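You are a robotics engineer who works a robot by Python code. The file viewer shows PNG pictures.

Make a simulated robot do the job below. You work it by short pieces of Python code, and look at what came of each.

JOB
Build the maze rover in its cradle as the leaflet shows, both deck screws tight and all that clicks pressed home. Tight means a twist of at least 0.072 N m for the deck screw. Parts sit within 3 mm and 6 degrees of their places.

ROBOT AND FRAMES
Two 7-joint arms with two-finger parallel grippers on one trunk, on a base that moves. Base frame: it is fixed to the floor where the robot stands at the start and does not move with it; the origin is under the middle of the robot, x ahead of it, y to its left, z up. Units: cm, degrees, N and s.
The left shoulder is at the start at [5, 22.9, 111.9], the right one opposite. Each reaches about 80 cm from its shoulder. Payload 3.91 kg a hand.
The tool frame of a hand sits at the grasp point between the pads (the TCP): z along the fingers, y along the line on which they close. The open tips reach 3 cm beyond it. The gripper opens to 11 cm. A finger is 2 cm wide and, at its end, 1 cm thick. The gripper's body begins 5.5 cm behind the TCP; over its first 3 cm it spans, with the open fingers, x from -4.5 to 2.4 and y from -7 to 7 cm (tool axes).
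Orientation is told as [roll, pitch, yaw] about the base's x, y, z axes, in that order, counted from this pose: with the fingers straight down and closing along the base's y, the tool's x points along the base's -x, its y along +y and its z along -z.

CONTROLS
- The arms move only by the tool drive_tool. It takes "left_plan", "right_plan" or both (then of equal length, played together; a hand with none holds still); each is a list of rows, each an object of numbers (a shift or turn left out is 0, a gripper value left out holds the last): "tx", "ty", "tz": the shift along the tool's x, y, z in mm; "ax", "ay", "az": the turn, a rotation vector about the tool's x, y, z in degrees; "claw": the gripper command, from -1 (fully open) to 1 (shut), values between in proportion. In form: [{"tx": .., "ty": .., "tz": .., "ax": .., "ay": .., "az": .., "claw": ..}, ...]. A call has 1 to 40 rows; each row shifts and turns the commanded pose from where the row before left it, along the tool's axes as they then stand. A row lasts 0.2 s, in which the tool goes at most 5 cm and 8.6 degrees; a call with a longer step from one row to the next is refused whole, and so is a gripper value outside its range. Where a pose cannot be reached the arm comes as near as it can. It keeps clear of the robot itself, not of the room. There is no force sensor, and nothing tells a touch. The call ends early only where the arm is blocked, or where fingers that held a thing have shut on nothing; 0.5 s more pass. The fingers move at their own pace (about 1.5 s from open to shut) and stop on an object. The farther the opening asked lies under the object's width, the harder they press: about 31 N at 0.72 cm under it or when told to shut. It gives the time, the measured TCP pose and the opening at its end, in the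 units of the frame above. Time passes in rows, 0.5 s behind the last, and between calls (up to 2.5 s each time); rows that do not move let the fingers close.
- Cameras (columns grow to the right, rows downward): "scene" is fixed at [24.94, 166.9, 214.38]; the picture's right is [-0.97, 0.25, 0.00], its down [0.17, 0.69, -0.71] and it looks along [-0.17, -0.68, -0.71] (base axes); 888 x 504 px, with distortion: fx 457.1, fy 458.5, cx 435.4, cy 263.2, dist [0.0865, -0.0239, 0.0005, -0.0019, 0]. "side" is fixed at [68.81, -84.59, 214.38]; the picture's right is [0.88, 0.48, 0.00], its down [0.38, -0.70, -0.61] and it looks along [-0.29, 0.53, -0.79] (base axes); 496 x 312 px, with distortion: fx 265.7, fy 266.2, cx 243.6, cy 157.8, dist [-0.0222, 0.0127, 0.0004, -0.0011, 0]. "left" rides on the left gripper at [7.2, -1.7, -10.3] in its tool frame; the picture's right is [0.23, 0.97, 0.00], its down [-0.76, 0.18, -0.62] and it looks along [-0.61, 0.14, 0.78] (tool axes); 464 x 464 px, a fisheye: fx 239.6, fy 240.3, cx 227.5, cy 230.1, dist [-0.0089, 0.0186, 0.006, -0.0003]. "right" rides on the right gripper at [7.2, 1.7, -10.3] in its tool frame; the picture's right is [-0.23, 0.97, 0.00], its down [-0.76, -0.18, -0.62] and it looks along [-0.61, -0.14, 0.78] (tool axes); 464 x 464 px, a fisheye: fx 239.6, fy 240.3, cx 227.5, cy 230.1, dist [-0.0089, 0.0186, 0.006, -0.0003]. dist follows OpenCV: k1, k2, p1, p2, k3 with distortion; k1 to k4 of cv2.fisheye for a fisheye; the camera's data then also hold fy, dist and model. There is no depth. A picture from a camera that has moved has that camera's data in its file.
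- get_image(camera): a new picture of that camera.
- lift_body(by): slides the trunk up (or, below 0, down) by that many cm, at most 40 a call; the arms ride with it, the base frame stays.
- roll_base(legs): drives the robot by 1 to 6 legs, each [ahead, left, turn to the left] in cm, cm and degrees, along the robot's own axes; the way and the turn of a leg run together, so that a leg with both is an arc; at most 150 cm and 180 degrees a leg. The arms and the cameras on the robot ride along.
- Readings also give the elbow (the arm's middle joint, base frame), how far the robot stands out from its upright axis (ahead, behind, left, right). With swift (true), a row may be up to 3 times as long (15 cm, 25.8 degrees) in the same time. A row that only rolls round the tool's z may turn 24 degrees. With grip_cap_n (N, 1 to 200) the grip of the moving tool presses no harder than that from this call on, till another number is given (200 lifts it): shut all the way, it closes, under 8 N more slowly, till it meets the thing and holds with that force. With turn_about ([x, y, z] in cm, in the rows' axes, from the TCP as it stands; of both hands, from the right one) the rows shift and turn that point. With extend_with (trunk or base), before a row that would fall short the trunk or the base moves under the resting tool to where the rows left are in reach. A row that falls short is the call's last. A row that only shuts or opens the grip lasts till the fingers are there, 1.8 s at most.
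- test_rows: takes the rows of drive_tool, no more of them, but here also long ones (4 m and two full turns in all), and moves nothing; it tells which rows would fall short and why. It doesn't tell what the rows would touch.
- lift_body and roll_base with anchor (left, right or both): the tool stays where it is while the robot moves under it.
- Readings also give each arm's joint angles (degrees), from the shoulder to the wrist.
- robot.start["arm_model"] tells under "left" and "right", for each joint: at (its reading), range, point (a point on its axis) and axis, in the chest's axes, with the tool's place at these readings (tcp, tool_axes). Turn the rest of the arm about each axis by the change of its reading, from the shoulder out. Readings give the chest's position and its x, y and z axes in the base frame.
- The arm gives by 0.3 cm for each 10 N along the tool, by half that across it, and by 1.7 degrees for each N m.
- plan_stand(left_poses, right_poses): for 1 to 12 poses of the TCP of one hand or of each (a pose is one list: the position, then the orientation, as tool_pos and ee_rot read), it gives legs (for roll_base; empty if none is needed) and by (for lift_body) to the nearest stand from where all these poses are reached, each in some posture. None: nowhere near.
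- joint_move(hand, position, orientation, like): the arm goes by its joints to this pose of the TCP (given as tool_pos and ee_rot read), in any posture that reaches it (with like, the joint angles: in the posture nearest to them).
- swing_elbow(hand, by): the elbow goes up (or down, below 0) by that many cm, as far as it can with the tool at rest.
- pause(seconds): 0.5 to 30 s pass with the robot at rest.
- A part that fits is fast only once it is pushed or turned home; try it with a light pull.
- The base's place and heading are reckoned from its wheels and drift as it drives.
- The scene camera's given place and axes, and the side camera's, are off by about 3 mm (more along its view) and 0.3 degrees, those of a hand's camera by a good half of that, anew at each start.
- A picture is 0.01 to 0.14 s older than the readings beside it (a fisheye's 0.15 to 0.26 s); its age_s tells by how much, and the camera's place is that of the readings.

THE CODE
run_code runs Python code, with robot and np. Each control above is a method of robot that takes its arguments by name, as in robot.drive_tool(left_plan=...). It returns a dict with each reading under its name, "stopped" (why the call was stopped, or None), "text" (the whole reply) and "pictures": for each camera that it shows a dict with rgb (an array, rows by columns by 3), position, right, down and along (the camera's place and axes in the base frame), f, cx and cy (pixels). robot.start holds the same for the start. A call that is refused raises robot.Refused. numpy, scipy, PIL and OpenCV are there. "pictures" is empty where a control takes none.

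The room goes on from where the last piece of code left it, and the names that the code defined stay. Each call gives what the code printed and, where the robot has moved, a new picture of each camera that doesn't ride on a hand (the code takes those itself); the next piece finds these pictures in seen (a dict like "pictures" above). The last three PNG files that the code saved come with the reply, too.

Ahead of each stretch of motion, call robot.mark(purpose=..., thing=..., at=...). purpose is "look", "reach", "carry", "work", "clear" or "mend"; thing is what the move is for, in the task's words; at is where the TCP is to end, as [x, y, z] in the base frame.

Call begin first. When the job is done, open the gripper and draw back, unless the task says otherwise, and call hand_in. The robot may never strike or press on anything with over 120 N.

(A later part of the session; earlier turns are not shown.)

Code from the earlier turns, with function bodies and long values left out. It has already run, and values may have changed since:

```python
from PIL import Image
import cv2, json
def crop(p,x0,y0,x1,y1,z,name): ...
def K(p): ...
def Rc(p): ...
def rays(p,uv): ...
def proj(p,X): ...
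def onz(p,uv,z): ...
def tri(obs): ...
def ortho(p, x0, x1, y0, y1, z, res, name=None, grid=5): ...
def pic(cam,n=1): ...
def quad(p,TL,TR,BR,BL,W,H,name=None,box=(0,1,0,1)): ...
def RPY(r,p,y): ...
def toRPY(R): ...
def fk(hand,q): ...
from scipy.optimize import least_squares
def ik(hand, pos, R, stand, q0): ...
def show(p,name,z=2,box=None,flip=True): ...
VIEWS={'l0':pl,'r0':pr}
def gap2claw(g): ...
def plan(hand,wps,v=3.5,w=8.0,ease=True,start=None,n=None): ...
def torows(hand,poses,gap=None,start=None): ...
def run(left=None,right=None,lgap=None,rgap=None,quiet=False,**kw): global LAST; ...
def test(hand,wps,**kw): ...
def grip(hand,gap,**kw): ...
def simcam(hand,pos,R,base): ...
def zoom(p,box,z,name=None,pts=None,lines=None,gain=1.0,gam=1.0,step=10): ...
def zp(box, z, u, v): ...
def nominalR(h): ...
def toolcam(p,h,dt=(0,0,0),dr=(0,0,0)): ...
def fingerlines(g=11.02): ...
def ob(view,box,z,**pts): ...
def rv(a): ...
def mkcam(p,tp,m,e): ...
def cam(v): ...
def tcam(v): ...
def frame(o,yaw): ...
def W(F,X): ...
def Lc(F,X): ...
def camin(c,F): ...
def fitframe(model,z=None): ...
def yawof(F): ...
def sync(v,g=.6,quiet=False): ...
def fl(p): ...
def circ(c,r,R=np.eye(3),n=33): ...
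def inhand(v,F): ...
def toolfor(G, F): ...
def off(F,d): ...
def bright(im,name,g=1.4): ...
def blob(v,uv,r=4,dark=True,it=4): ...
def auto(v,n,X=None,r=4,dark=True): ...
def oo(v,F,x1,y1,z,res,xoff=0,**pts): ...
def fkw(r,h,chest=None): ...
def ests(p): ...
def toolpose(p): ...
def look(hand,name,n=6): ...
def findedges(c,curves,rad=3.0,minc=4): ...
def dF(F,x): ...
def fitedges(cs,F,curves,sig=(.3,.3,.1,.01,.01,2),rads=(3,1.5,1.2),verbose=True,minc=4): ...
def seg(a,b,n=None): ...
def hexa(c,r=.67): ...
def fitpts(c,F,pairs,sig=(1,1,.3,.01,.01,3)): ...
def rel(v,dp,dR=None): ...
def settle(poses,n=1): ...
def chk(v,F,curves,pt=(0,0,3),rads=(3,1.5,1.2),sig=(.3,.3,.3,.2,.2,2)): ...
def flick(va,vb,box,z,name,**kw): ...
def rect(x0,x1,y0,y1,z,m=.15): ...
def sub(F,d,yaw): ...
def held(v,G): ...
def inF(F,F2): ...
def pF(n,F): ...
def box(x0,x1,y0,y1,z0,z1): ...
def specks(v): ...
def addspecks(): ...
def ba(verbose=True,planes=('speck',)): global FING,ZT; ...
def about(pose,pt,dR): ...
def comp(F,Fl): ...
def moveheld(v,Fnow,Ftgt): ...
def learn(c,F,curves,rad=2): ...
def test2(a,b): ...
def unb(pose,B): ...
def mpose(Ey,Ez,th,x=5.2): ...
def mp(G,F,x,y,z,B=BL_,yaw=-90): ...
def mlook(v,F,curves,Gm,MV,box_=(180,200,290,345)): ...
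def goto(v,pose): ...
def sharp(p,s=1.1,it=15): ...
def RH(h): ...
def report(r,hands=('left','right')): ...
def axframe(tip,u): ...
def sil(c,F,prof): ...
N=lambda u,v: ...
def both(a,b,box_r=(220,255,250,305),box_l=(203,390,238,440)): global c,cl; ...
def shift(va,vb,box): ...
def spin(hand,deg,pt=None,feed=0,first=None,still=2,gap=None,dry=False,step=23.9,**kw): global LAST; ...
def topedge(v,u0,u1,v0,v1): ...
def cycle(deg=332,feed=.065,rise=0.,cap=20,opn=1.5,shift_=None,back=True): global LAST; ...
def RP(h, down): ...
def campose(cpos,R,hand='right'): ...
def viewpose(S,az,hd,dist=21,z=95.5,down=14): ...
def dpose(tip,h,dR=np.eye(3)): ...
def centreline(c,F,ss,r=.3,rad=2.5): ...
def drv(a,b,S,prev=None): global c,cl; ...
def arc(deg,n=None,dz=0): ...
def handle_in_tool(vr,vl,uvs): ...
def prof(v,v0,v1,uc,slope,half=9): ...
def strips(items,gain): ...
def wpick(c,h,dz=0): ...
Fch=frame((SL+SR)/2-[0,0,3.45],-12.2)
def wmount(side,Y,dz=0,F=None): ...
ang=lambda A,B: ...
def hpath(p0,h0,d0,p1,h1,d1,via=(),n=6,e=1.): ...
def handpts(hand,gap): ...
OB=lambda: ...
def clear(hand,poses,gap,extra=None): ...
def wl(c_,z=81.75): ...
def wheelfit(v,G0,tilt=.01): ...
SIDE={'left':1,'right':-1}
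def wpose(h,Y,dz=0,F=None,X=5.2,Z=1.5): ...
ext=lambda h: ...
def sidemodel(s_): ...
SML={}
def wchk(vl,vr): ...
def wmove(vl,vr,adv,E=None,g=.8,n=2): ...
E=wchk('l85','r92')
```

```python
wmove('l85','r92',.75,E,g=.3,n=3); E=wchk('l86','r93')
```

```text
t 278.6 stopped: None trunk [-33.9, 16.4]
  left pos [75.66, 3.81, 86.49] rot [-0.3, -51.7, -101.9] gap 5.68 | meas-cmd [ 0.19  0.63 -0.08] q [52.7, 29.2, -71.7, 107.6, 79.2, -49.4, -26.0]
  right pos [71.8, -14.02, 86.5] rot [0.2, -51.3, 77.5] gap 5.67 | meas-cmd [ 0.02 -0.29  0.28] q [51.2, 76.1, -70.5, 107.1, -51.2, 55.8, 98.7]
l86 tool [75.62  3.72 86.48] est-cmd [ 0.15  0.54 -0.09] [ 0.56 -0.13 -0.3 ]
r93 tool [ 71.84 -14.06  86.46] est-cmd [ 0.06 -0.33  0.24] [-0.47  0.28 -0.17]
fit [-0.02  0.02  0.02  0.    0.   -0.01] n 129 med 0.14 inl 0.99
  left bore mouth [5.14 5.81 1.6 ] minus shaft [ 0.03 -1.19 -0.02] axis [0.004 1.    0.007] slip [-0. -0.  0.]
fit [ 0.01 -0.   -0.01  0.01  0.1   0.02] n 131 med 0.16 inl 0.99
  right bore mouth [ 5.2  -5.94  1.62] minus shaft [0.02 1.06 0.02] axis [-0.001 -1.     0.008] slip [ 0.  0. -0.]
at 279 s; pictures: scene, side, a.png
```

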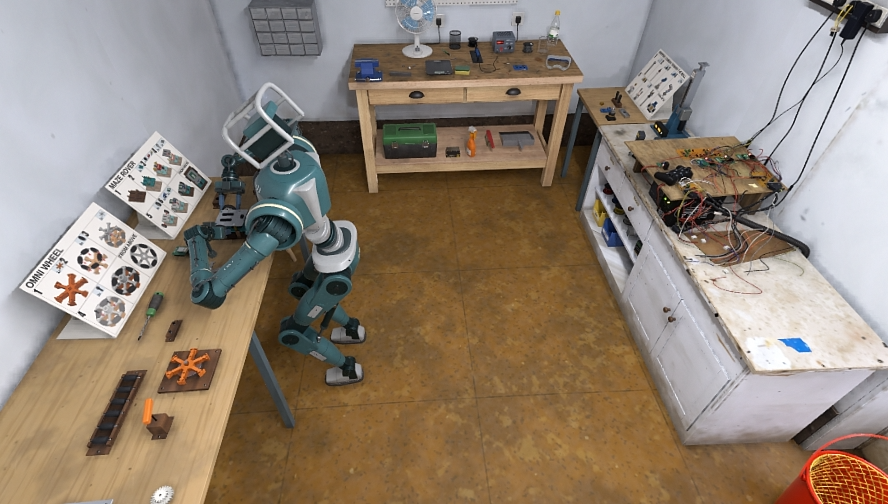

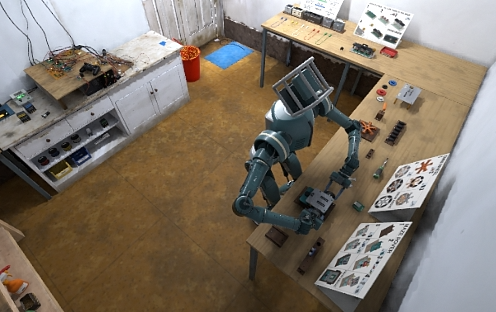

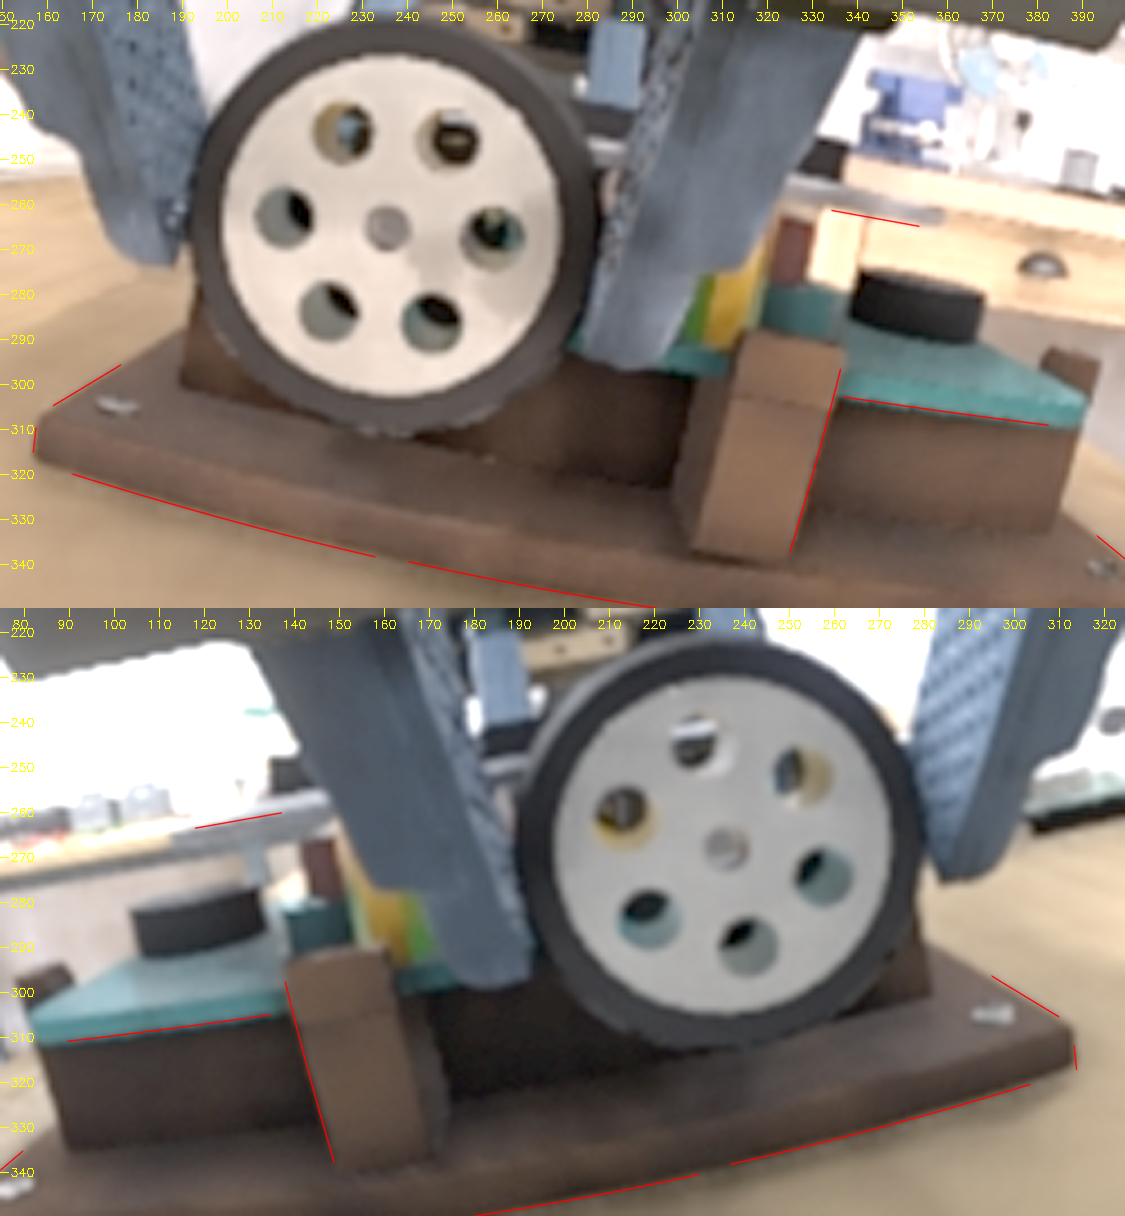

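```python
wmove('l86','r93',{'left':-.62,'right':-.68},None,n=3); E=wchk('l87','r94')
```

```text
t 279.7 stopped: None trunk [-33.9, 16.4]
  left pos [75.48, 3.72, 86.56] rot [-0.2, -52.0, -101.8] gap 5.68 | meas-cmd [-0.12 -0.06 -0.01] q [53.3, 29.8, -72.7, 107.8, 79.8, -48.1, -26.1]
  right pos [71.81, -14.1, 86.52] rot [0.2, -52.0, 77.3] gap 5.67 | meas-cmd [0.17 0.29 0.3 ] q [50.7, 76.2, -70.4, 106.8, -50.2, 55.7, 97.6]
l87 tool [75.57  3.76 86.52] est-cmd [-0.03 -0.02 -0.05] [ 0.23 -0.06 -0.21]
r94 tool [ 71.8  -14.16  86.43] est-cmd [0.16 0.24 0.21] [ 0.16  0.16 -0.25]
fit [-0.03 -0.04  0.04 -0.    0.04  0.02] n 129 med 0.15 inl 0.98
  left bore mouth [5.1  5.89 1.63] minus shaft [-0.01 -1.11  0.01] axis [0.003 1.    0.001] slip [ 0. -0. -0.]
fit [ 0.01  0.01  0.03  0.01  0.12 -0.  ] n 131 med 0.17 inl 0.99
  right bore mouth [ 5.18 -6.03  1.59] minus shaft [ 0.    0.97 -0.01] axis [-0.003 -1.    -0.004] slip [ 0.  0. -0.]
at 280 s; pictures: scene, side, a.png
```

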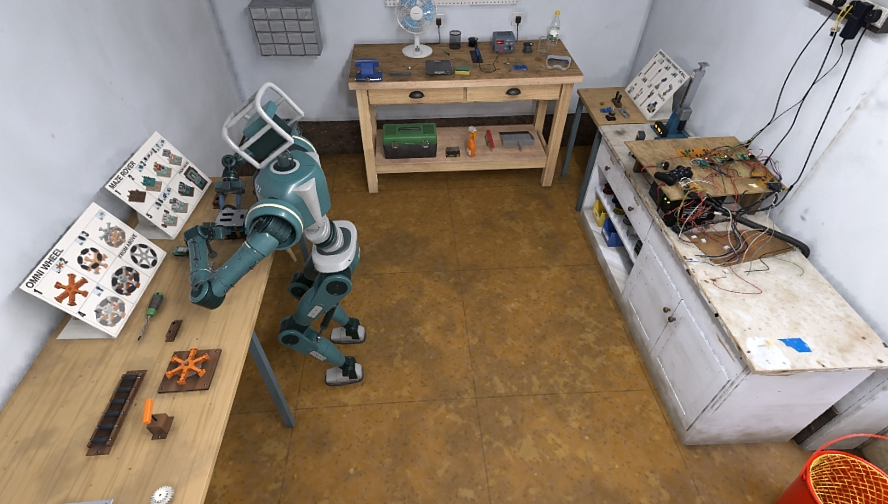

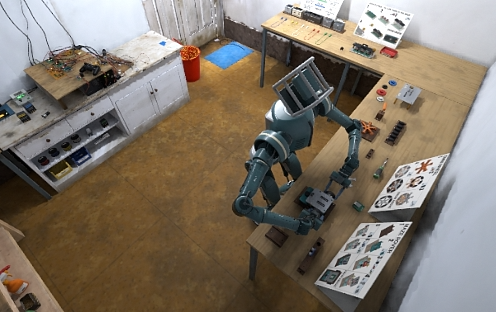

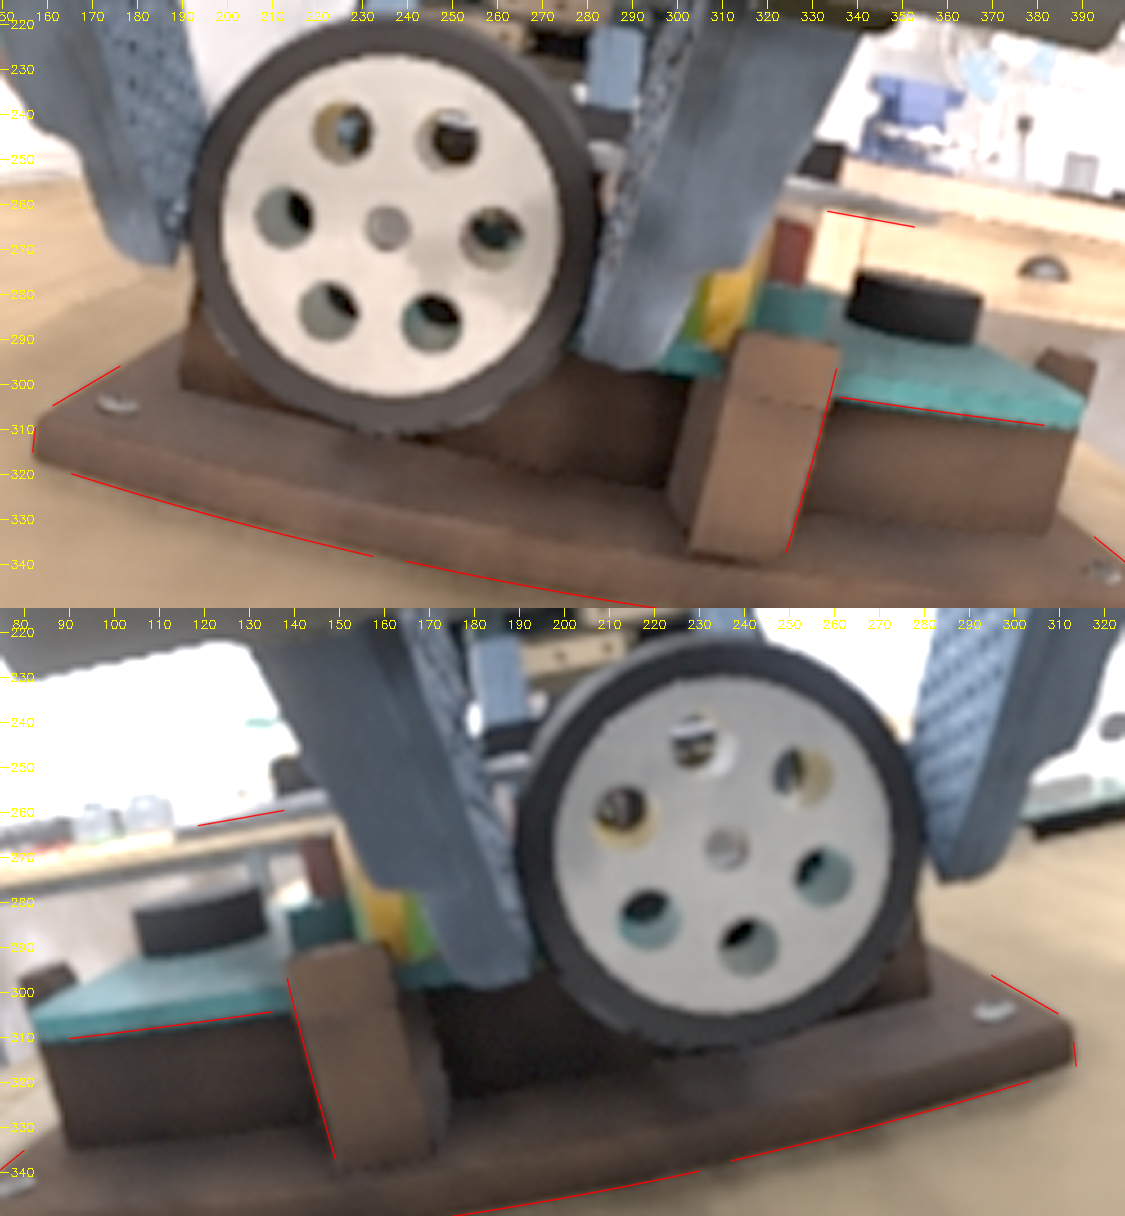

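```python
wmove('l87','r94',-.2,None,n=1); E=wchk('l88','r95')
```

```text
t 280.4 stopped: None trunk [-33.9, 16.4]
  left pos [75.49, 3.75, 86.55] rot [-0.2, -52.2, -101.8] gap 5.68 | meas-cmd [-0.15 -0.23 -0.02] q [53.2, 29.9, -72.7, 107.8, 79.9, -48.0, -26.3]
  right pos [71.81, -14.08, 86.5] rot [0.2, -52.2, 77.5] gap 5.67 | meas-cmd [0.21 0.51 0.28] q [50.5, 76.2, -70.4, 106.7, -49.9, 55.7, 97.2]
l88 tool [75.57  3.82 86.42] est-cmd [-0.06 -0.16 -0.15] [ 0.09 -0.09 -0.21]
r95 tool [ 71.8  -14.18  86.41] est-cmd [0.2  0.41 0.19] [ 0.37  0.13 -0.17]
fit [-0.03 -0.02 -0.03 -0.   -0.04 -0.01] n 131 med 0.14 inl 0.97
  left bore mouth [5.1  5.93 1.6 ] minus shaft [-0.01 -1.07 -0.02] axis [ 0.002  1.    -0.001] slip [ 0. -0. -0.]
fit [ 0.01 -0.04  0.03  0.01  0.15 -0.01] n 131 med 0.18 inl 1.0
  right bore mouth [ 5.18 -6.01  1.59] minus shaft [-0.    0.99 -0.01] axis [-0.001 -1.    -0.007] slip [ 0.    0.   -0.01]
at 280 s; pictures: scene, side, a.png
```

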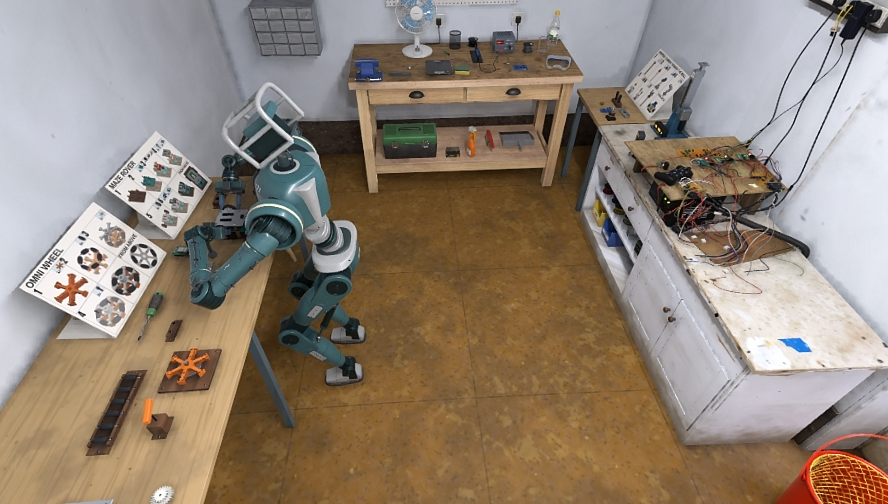

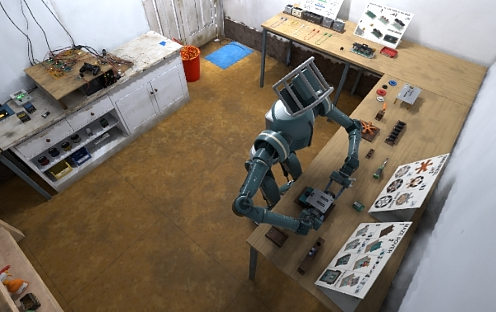

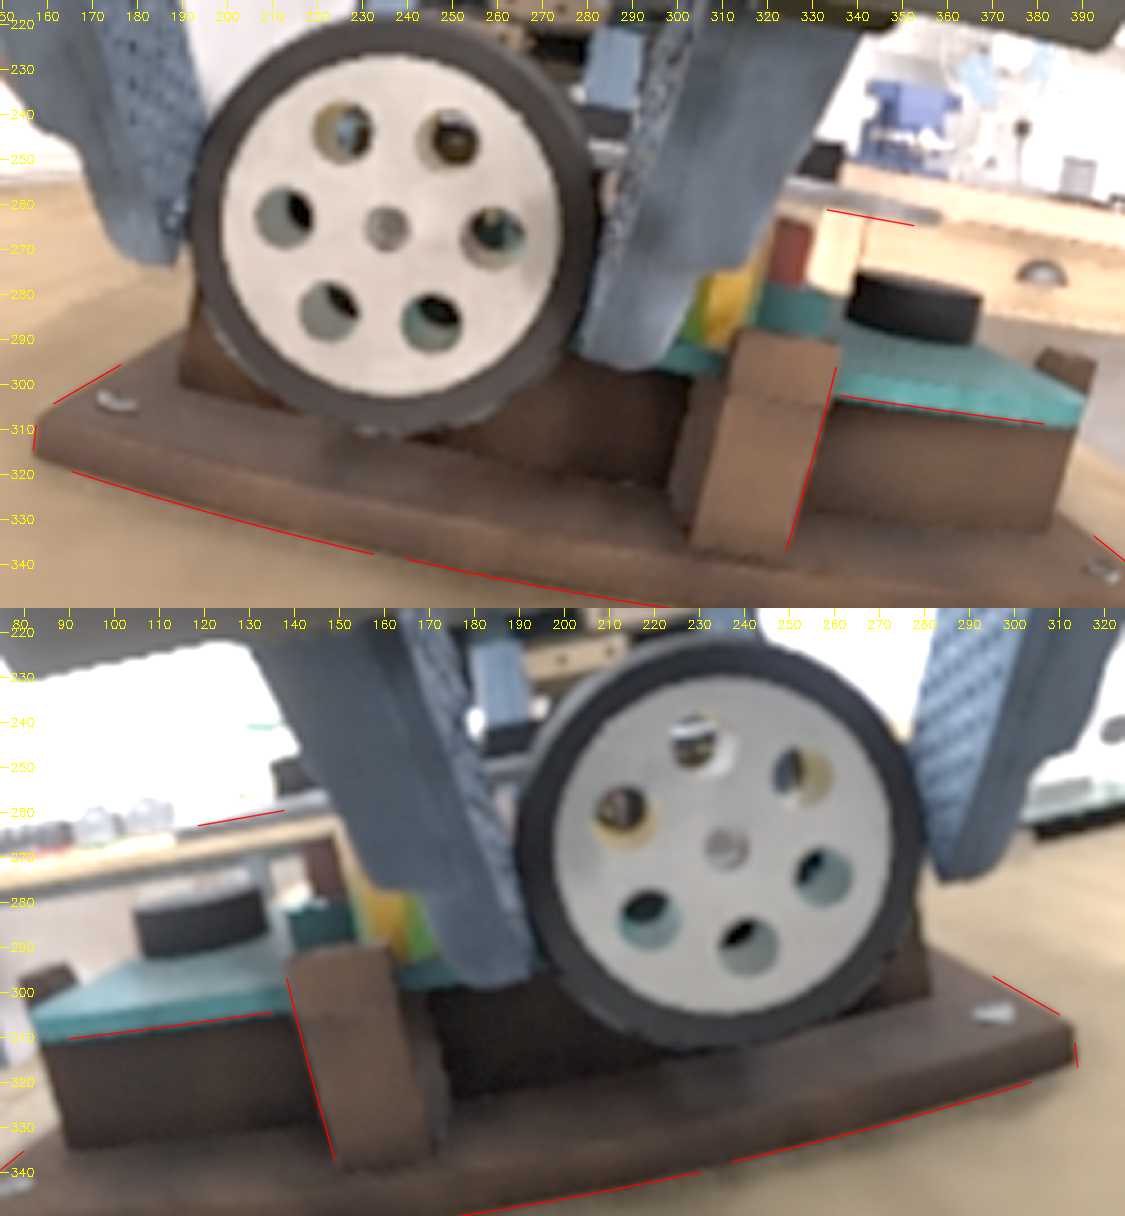

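```python
def gallery(X,name,half=4.5,maxd=40,cols=4,px=290,only=None):
    ims=[]
    for v in VIEWS:
        if only and v not in only: continue
        try: cc=cam(v)
        except Exception: continue
        u=463-proj(cc,np.array(X,float)); d=np.linalg.norm(cc['position']-X)
        if 15<u[0]<450 and 205<u[1]<450 and d<maxd and cc['along']@(X-cc['position'])>0:
            r_=int(half/d*240); im=cv2.resize(zoom(cc,(u[0]-r_,u[1]-r_,u[0]+r_,u[1]+r_),px/(2*r_),gam=.8,gain=1.1,step=20),(px,px)); cv2.putText(im,v,(px-70,px-10),0,.7,(0,255,0),2); ims.append((d,im))
    ims=[i for d,i in sorted(ims,key=lambda t:t[0])[:12]]
    while len(ims)%cols: ims.append(0*ims[0])
    Image.fromarray(np.vstack([np.hstack(ims[i:i+cols]) for i in range(0,len(ims),cols)])).save(name)
gallery(np.array([92,5,81.]),'a.png')
gallery(np.array([77.5,-32,83.3]),'b.png',half=3.5,only=['r2','r3','r4','r36','r37','r38','r39','r41','r58','r59','r35','l62','l68','l69'])
gallery(np.array([91,-22.5,86.]),'c.png',half=14,maxd=45,cols=2,px=600,only=['l68','l70','r2','l71'])
```

```text
at 280 s; pictures: a.png, b.png, c.png
```

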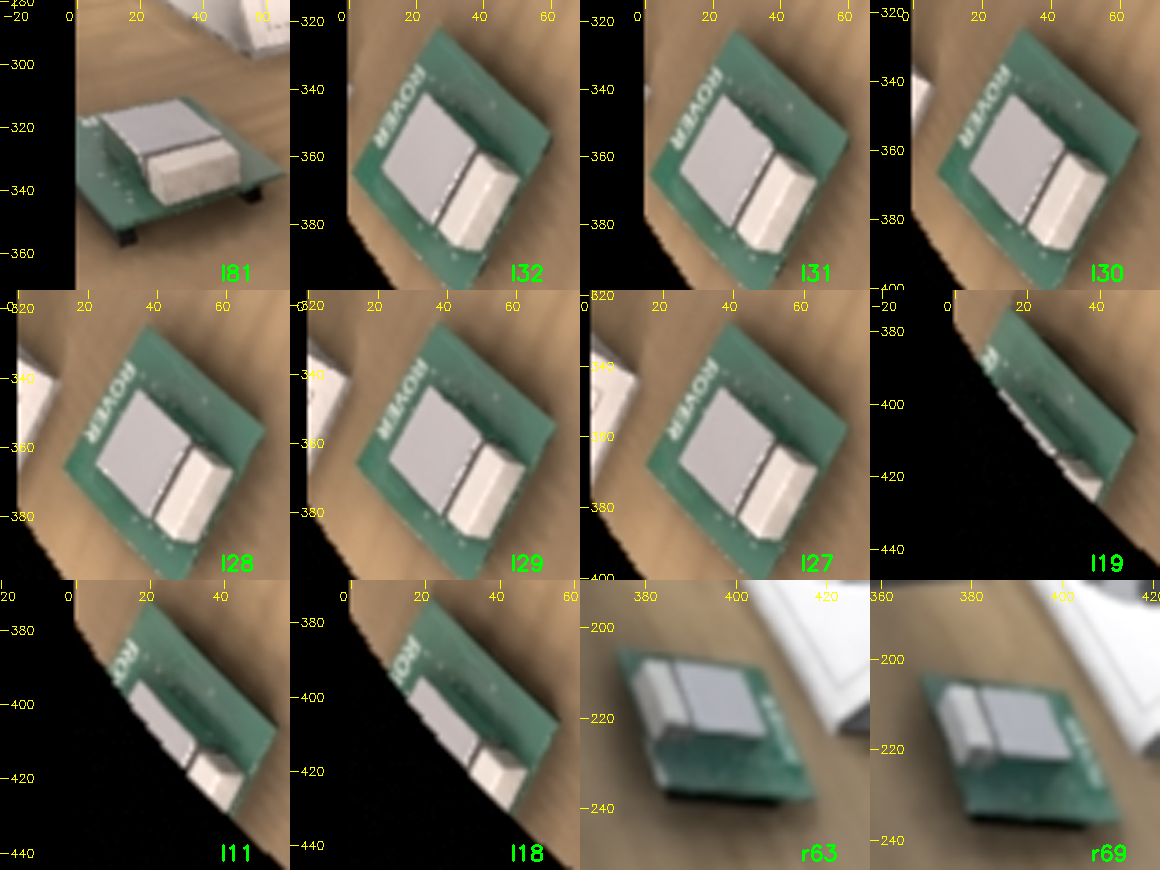

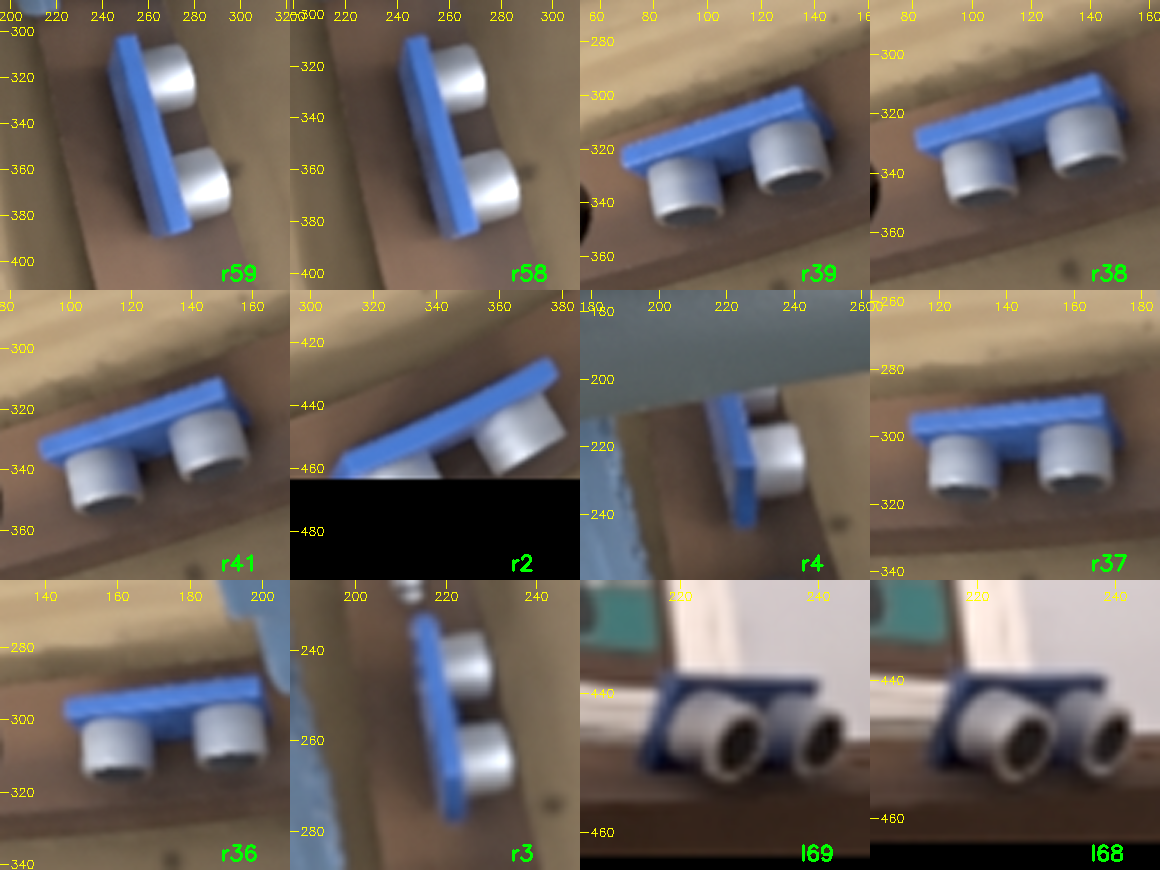

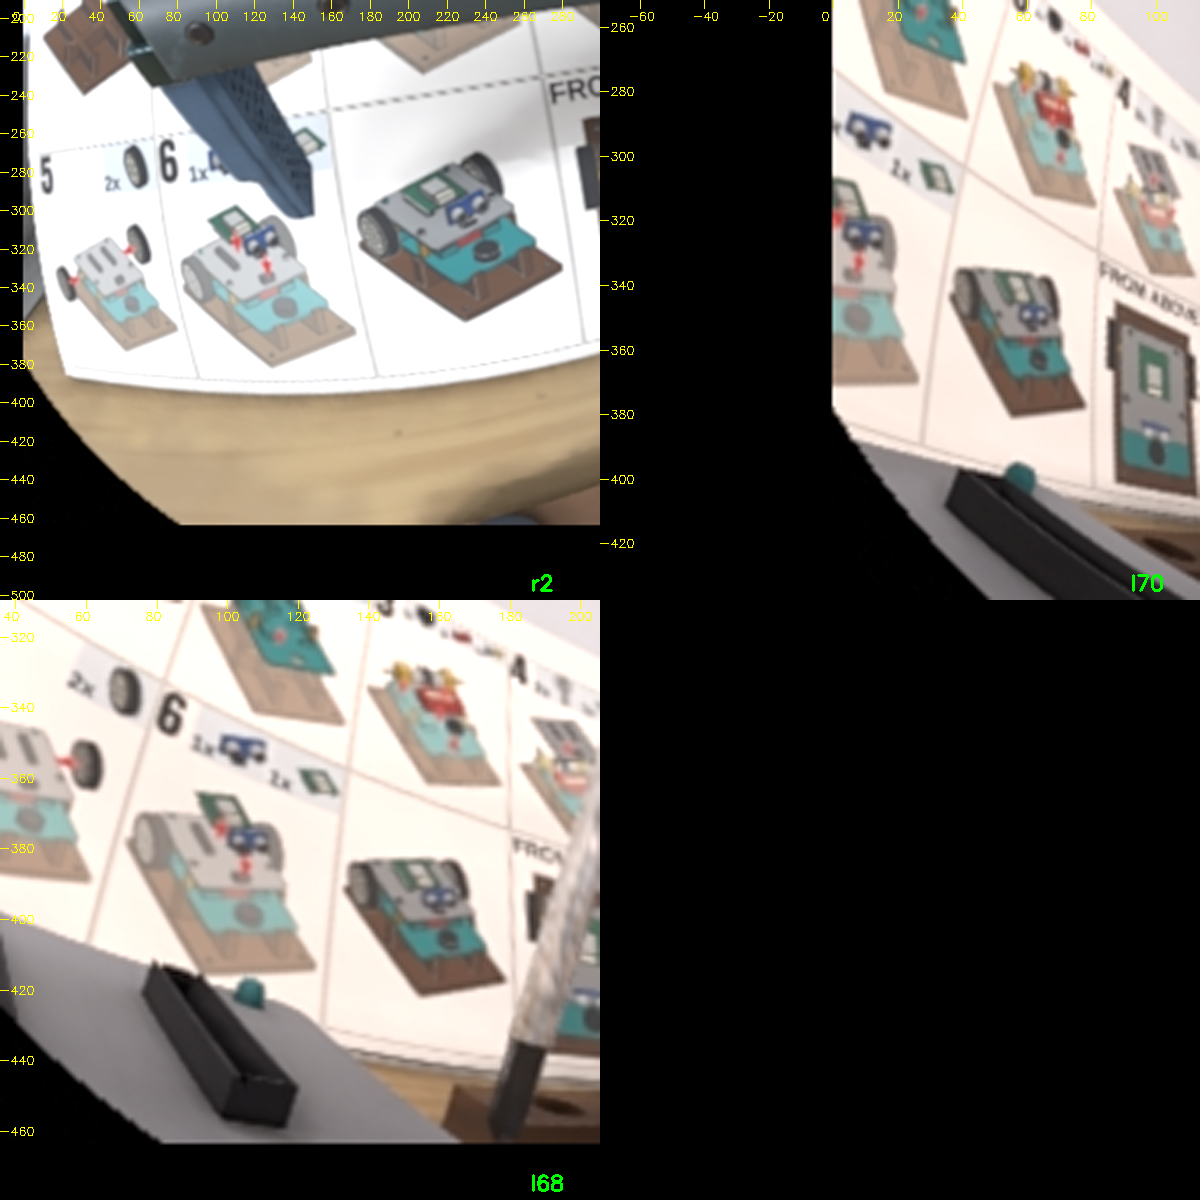

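```python
Image.fromarray(np.vstack([np.hstack([zoom(cam('l28'),(5,315,85,405),7,gam=.8,gain=1.1),zoom(cam('l81'),(0,290,80,380),7,gam=.8,gain=1.1)]),np.hstack([zoom(cam('r63'),(368,198,424,246),10,gam=.8,gain=1.1),zoom(cam('r88'),(287,263,327,298),14,gam=.8,gain=1.1)[:480]])])).save('a.png')
Image.fromarray(np.hstack([zoom(cam('r59'),(225,292,310,400),6,gam=.8,gain=1.1),zoom(cam('r39'),(55,275,165,383),6,gam=.8,gain=1.1)])).save('b.png')
```

```text
at 280 s; pictures: a.png, b.png
```

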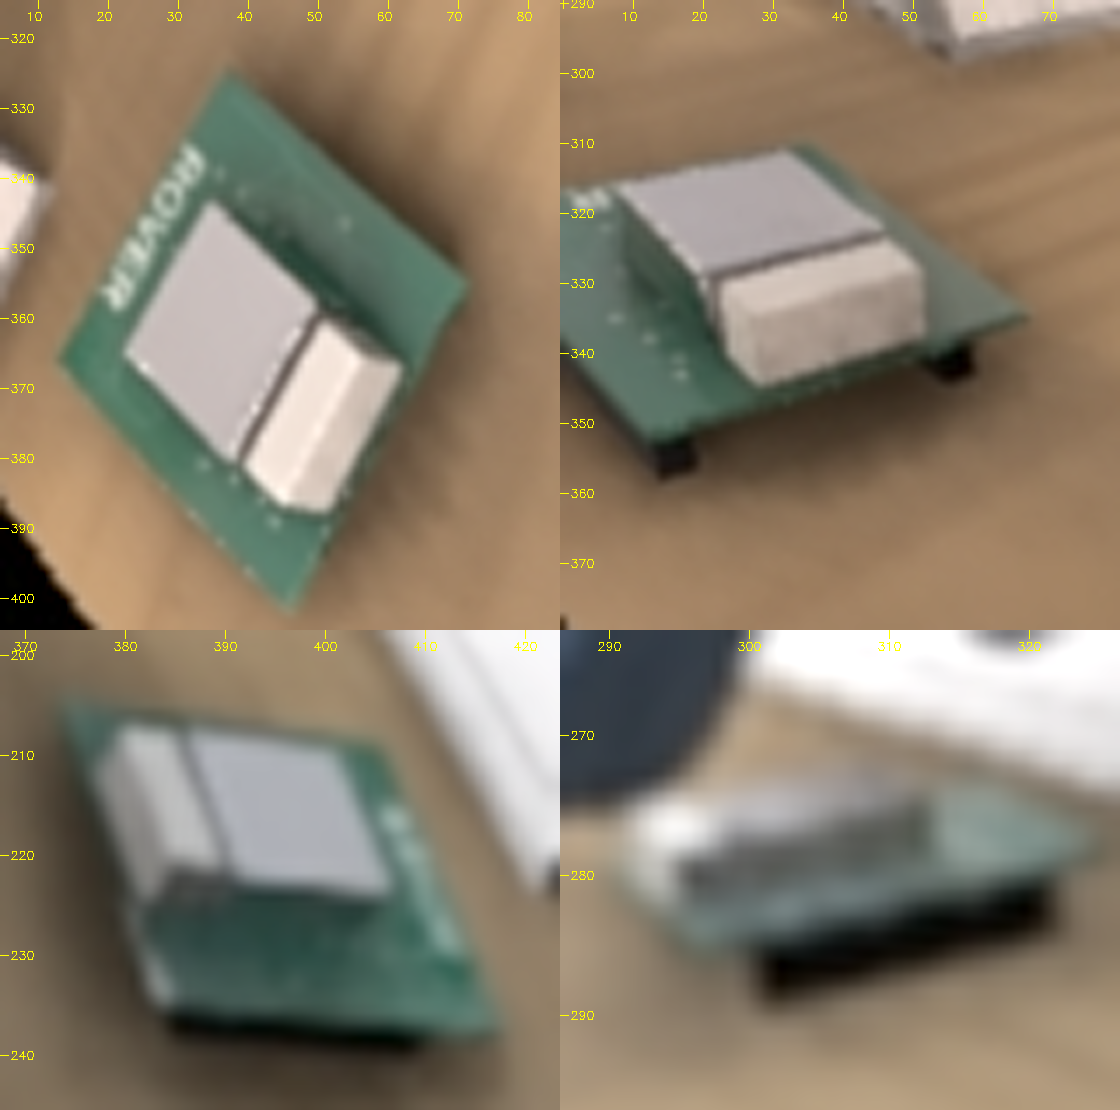

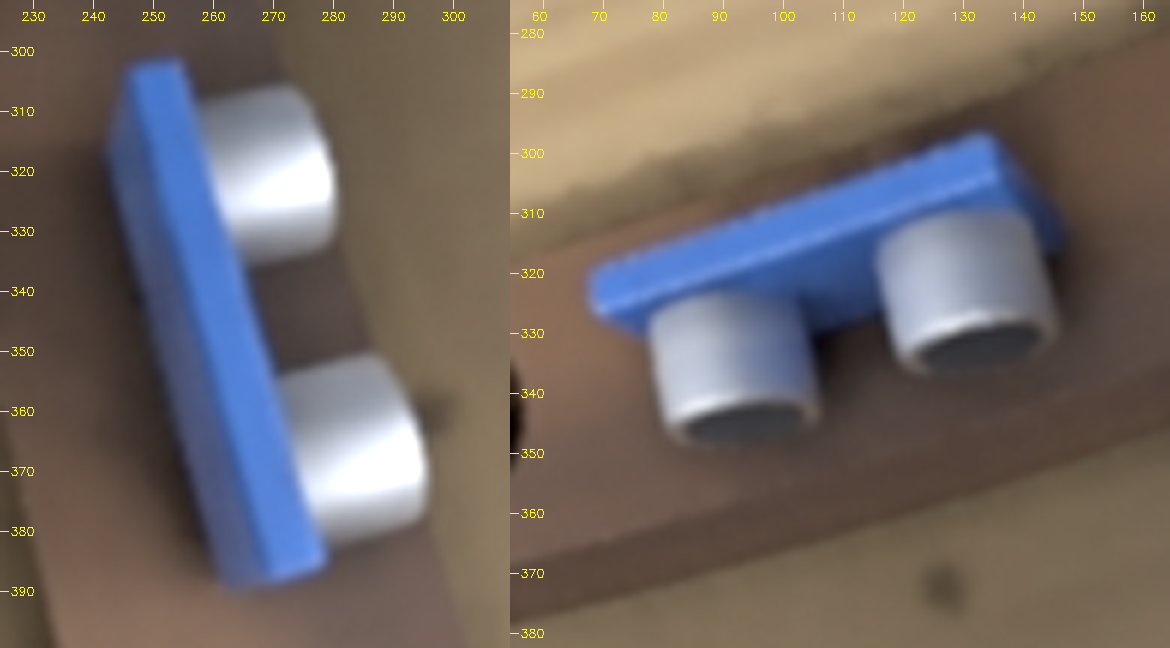

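```python
print([onz(cam('l28'),N(*u),80.7).round(2) for u in((37.5,324),(71.8,355.5),(46,402.3),(12.5,366))])
def pfit(model,p0,F0,obs,psig=1.,vs=(.1,.003)):
    views=sorted({o[0] for o in obs}); ks=list(p0)
    def un(x):
        P=dict(zip(ks,x[:len(ks)]+np.array(list(p0.values())))); y=x[len(ks):]; F=sub(F0,y[:3],y[3]); return P,F,{v:y[4+3*i:7+3*i] for i,v in enumerate(views)}
    C={v:cam(v) for v in views}
    def f(x):
        P,F,D=un(x); M=model(P)
        return np.r_[np.concatenate([(proj(C[v],W(F,M[k])+D[v])-N(*u))/.5 for v,k,u in obs]),x[:len(ks)]/psig,x[len(ks)+4:]/vs[0]]
    o=least_squares(f,np.zeros(len(ks)+4+3*len(views)),loss='soft_l1'); P,F,D=un(o.x)
    print({k:round(float(v),2) for k,v in P.items()}); pF('F',F); print({v:d.round(2).tolist() for v,d in D.items()}); print([(ob_[0],ob_[1],(o.fun[2*i:2*i+2]*.5).round(1).tolist()) for i,ob_ in enumerate(obs) if abs(o.fun[2*i:2*i+2]).max()>1.5]); return P,F
def bmodel(P):
    M={}
    for nm,s_ in(('L',1),('R',-1)):
        M['F'+nm]=[-P['a'],s_*P['b'],0]; M['B'+nm]=[P['a'],s_*P['b'],0]; M['mF'+nm]=[P['m0'],s_*P['mw'],P['mh']]; M['mB'+nm]=[P['m1'],s_*P['mw'],P['mh']]
        M['sFo'+nm]=[P['s0'],s_*P['so'],-P['sh']]; M['sFi'+nm]=[P['s0'],s_*P['si'],-P['sh']]; M['sBo'+nm]=[P['s1'],s_*P['so'],-P['sh']]
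    return M
obs=[('l28','BL',(37.5,324)),('l28','FL',(71.5,355.5)),('l28','FR',(46,402.3)),('l28','BR',(12.5,366)),('l28','mBL',(34.7,343)),('l28','mFL',(50.2,358.3)),('l28','mFR',(38.2,381)),('l28','mBR',(22,365)),
('l81','FL',(12.3,350.9)),('l81','FR',(66.8,334.3)),('l81','mBL',(7.5,316)),('l81','mBR',(32,310.8)),('l81','mFR',(46,322.3)),('l81','mFL',(20.7,328.8)),('l81','sFoL',(14.8,358.2)),('l81','sFiL',(19.5,356.6)),('l81','sFiR',(55,344.5)),('l81','sFoR',(59,343.2)),
('r63','FL',(373,204.3)),('r63','BL',(405.5,209)),('r63','BR',(417.7,237.5)),('r63','FR',(383.3,234.8)),('r63','mBR',(406.8,223.8)),('r63','mBL',(401,209.7)),('r63','mFL',(386.2,207.3)),('r63','mFR',(391,222.3)),('r63','sFoR',(384.3,238.3)),('r63','sBoR',(409.7,239.7)),
('r88','FR',(296,285.6)),('r88','BR',(325.7,277.2)),('r88','sFoR',(301.6,289.6)),('r88','sBoR',(322.3,283.8))]
a_=onz(cam('l28'),N(71.8,355.5),80.7); b_=onz(cam('l28'),N(46,402.3),80.7)
if a_[1]<b_[1]: obs=[(v,(k[:-1]+{'L':'R','R':'L'}[k[-1]]) if v=='l28' else k,u) for v,k,u in obs]
PB,FB=pfit(bmodel,dict(a=2.8,b=2.2,m0=-1.5,m1=1,mw=1.1,mh=.9,s0=-2,s1=2,so=2.05,si=1.7,sh=.7),frame([92,5,80.7],-12),obs)
def smodel(P):
    return {a+b+cc:[sx*P['t'],sy*P['w'],-sz*P['h']] for a,sx in(('F',-1),('B',1)) for b,sy in(('L',1),('R',-1)) for cc,sz in(('t',0),('b',1))}
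obs=[('r59','BRt',(246,302.7)),('r59','FRt',(254.8,301.2)),('r59','BLt',(270,389.2)),('r59','FLt',(279.3,386.6)),('r59','BRb',(241.7,316.5)),('r59','BLb',(261,390)),
('r39','BLt',(67,319)),('r39','FLt',(68.5,326.7)),('r39','BRt',(134.5,295.8)),('r39','FRt',(136,304.2)),('r39','FRb',(147.8,316))]
PS,FSn=pfit(smodel,dict(t=.25,w=2.3,h=2.1),frame([77.5,-32,84.2],-12),obs)
```

```text
[array([93.49,  1.89, 80.7 ]), array([88.26,  3.83, 80.7 ]), array([90.03,  8.58, 80.7 ]), array([95.3,  6.7, 80.7])]
{'a': 2.71, 'b': 2.47, 'm0': -1.59, 'm1': 0.86, 'mw': 1.18, 'mh': 0.88, 's0': -1.97, 's1': 2.14, 'so': 2.09, 'si': 1.68, 'sh': 1.11}
F [91.39  5.2  81.23] [  0.     0.   -19.76]
{'l28': [-0.07, 0.04, -0.04], 'l81': [-0.02, 0.01, -0.03], 'r63': [0.09, -0.05, 0.06], 'r88': [0.01, 0.01, 0.01]}
[('r88', 'FR', [0.0, 0.8]), ('r88', 'sFoR', [1.2, 0.0])]
{'t': 0.25, 'w': 2.28, 'h': 2.07}
F [ 77.45 -32.07  84.57] [  0.    0.  -11.5]
{'r39': [0.0, -0.01, -0.09], 'r59': [-0.0, 0.01, 0.09]}
[('r59', 'BLt', [0.9, 0.1]), ('r59', 'BRb', [-2.5, 0.3]), ('r59', 'BLb', [-3.1, -0.4])]
at 280 s; pictures: none, as the robot has not moved
```

```python
uL=rel('l88',Fch[1]@np.array([0,-.27,0])); uR=rel('r95',Fch[1]@np.array([0,.27,0]))
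def toptool(F,d,yaw=0): return (W(F,d),RPY(0,0,yawof(F)+yaw))
hL=toptool(FB,[-.1,0,5.4]); hR=toptool(FSn,[-.15,-.2,4.2],180)
PL=[uL,uL]+plan('left',[(uL[0]-2.6*uL[1][:,2],uL[1]),(np.array([84,7,89.5]),RP(-62,66)),hL],v=3,w=8.4,start=uL)
PR=[uR,uR]+plan('right',[(uR[0]-2.6*uR[1][:,2],uR[1]),(np.array([74,-24,90.5]),RP(122,66)),hR],v=3,w=8.4,start=uR)
n=max(len(PL),len(PR))+2; PL=settle(PL,n-len(PL)); PR=settle(PR,n-len(PR)); print(n)
clear('left',PL[5:],7.2); clear('right',PR[5:],7.2)
if test2(PL,PR):
    robot.mark(purpose='clear',thing='wheels',at=fl(uR[0]-2.6*uR[1][:,2]))
    run(left=PL[:2],right=PR[:2],lgap={1:7.0},rgap={1:7.0},quiet=True)
    robot.mark(purpose='reach',thing='sensor and controller board',at=fl(W(FSn,[0,0,1.4])))
    run(left=PL[2:],right=PR[2:],lgap={6:3.8},rgap={6:6.0})
    look('left','l89',10); look('right','r96',10)
    BM=rect(-PB['a'],PB['a'],-PB['b'],PB['b'],0)+rect(PB['m0'],PB['m1'],-PB['mw'],PB['mw'],PB['mh'])
    SNM=rect(-.25,.25,-2.28,2.28,0,.08)
    Image.fromarray(np.hstack([zoom(cam('l89'),(165,215,305,355),4.4,gam=.8,gain=1.1,lines=[W(FB,x) for x in BM]),zoom(cam('r96'),(165,215,305,355),4.4,gam=.8,gain=1.1,lines=[W(FSn,x) for x in SNM])])).save('a.png')
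```

```text
19
left clearances {'deck': (3.2, 0), 'cradle': (3.4, 0), 'board': (2.0, 10), 'table': (3.6, 10)}
right clearances {'rack': (1.2, 11)}
every row is in reach
t 284.6 stopped: None trunk [-33.9, 16.4]
  left pos [91.18, 5.13, 86.77] rot [0.1, -0.2, -19.9] gap 3.76 | meas-cmd [-0.11 -0.1   0.14] q [73.5, 1.0, -72.8, 59.1, 66.9, -95.3, 45.9]
  right pos [77.4, -32.07, 89.04] rot [-0.2, 0.1, 168.5] gap 6.0 | meas-cmd [0.14 0.17 0.27] q [71.2, 65.7, -71.7, 89.1, -97.6, 90.8, 22.3]
l89 tool [91.27  5.11 86.76] est-cmd [-0.03 -0.12  0.14] [ 0.03 -0.22 -0.17]
r96 tool [ 77.42 -32.04  89.03] est-cmd [0.15 0.2  0.26] [ 0.1  -0.14 -0.03]
at 285 s; pictures: scene, side, a.png
```

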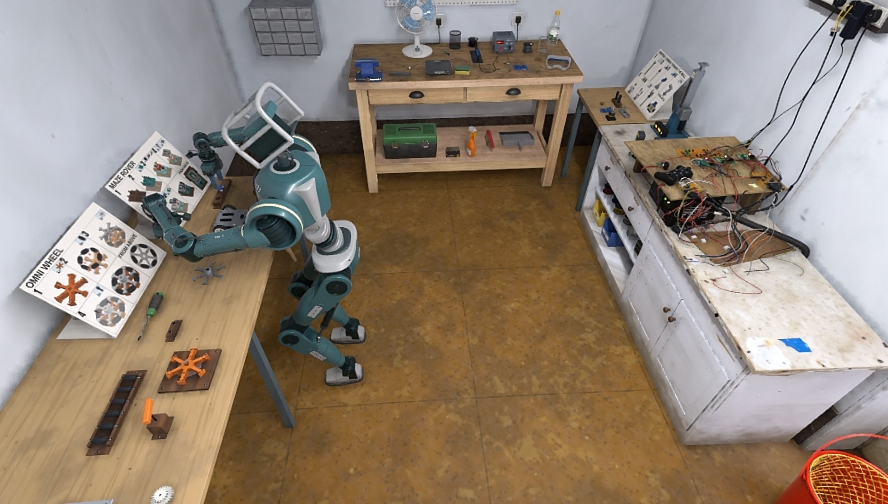

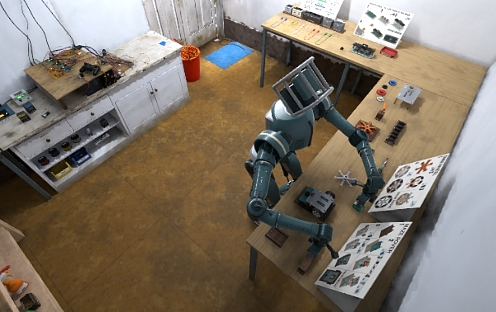

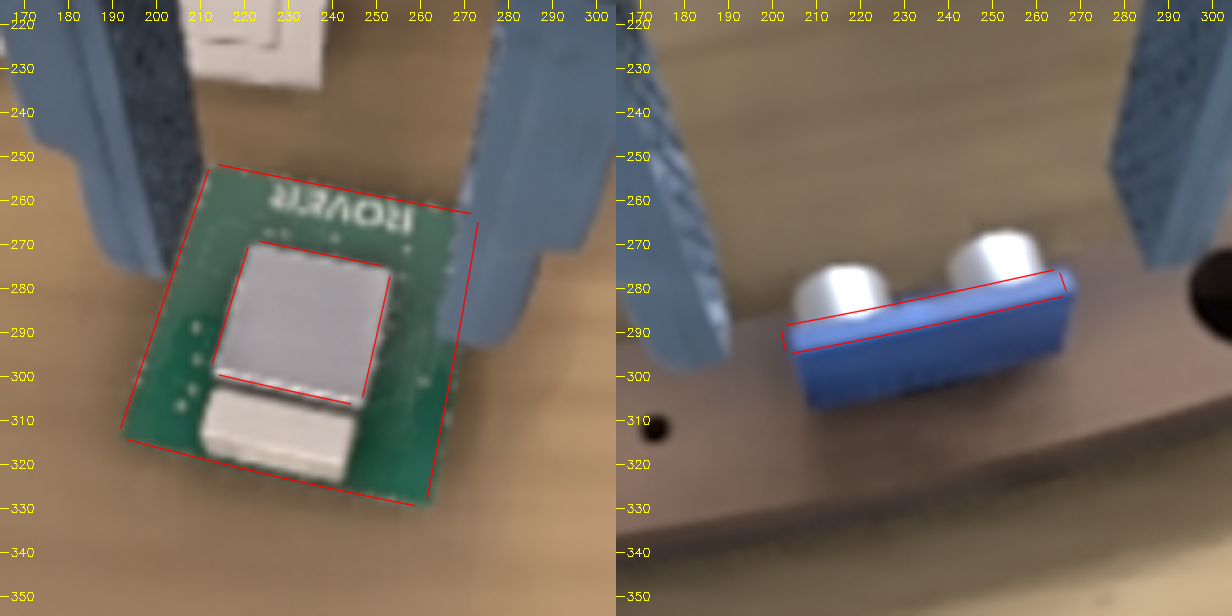

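```python
def smodel(P):
    Rt=rv([P['rx'],P['ry'],0]); M={a+b+cc:Rt@np.array([sx*P['t'],sy*P['w'],-sz*P['h']]) for a,sx in(('F',-1),('B',1)) for b,sy in(('L',1),('R',-1)) for cc,sz in(('t',0),('b',1))}; return M
obs=[('r59','BRt',(246,302.7)),('r59','FRt',(254.8,301.2)),('r59','BLt',(270,389.2)),('r59','FLt',(279.3,386.6)),('r59','BRb',(241.7,316.5)),('r59','BLb',(261,390)),
('r39','BLt',(67,319)),('r39','FLt',(68.5,326.7)),('r39','BRt',(134.5,295.8)),('r39','FRt',(136,304.2)),('r39','FRb',(147.8,316)),
('r96','FRt',(203,289.3)),('r96','BRt',(204.3,295)),('r96','BRb',(208.3,308)),('r96','FLt',(267.3,275.3)),('r96','BLt',(269.3,280.8)),('r96','BLb',(266,294.6))]
PS,FSn=pfit(lambda P:smodel({**P,'rx':P['rx']*10,'ry':P['ry']*10}),dict(t=.25,w=2.3,h=2.1,rx=0,ry=0),FSn,obs)
FSt=(FSn[0],FSn[1]@rv([PS['rx']*10,PS['ry']*10,0]))
SB=box(-.25,.25,-PS['w'],PS['w'],-PS['h'],0)+[circ([x,s_*1.3,-1.05],.8,rv([0,90,0]),n=25) for x in(-.25,-1.45) for s_ in(1,-1)]
Image.fromarray(np.hstack([zoom(cam(v),b,5,gam=.8,gain=1.1,lines=[W(FSt,x) for x in SB]) for v,b in(('r96',(195,245,280,345)),('r59',(230,295,305,395)),('r39',(60,275,155,375)))])).save('a.png')
BM=[seg([-2.71,-2.3,0],[-2.71,2.3,0]),seg([2.71,-1.7,0],[2.71,1.7,0]),seg([-2.5,2.47,0],[0.3,2.47,0]),seg([-2.5,-2.47,0],[-.5,-2.47,0])]+rect(PB['m0'],PB['m1'],-PB['mw'],PB['mw'],PB['mh'])
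FB2=fitedges(cam('l89'),FB,BM,sig=(.3,.3,.1,.01,.01,2)); pF('board',FB2)
zoom(cam('l89'),(180,240,290,340),9,'b.png',gam=.8,gain=1.1,lines=[W(FB2,x) for x in BM])
```

```text
{'t': 0.24, 'w': 2.3, 'h': 2.17, 'rx': -0.02, 'ry': -0.38}
F [ 77.47 -32.03  84.57] [  0.    0.  -11.5]
{'r39': [0.01, -0.02, -0.16], 'r59': [-0.05, -0.04, 0.04], 'r96': [0.03, 0.07, 0.05]}
[('r59', 'BLb', [-0.6, -0.9]), ('r39', 'FRb', [-0.1, 1.0]), ('r96', 'BLb', [-0.2, -0.8])]
fit [-0.01 -0.03 -0.05 -0.    0.    0.58] n 74 med 0.27 inl 0.89
board [91.37  5.17 81.18] [ -0.     0.   -19.18]
at 285 s; pictures: a.png, b.png
```

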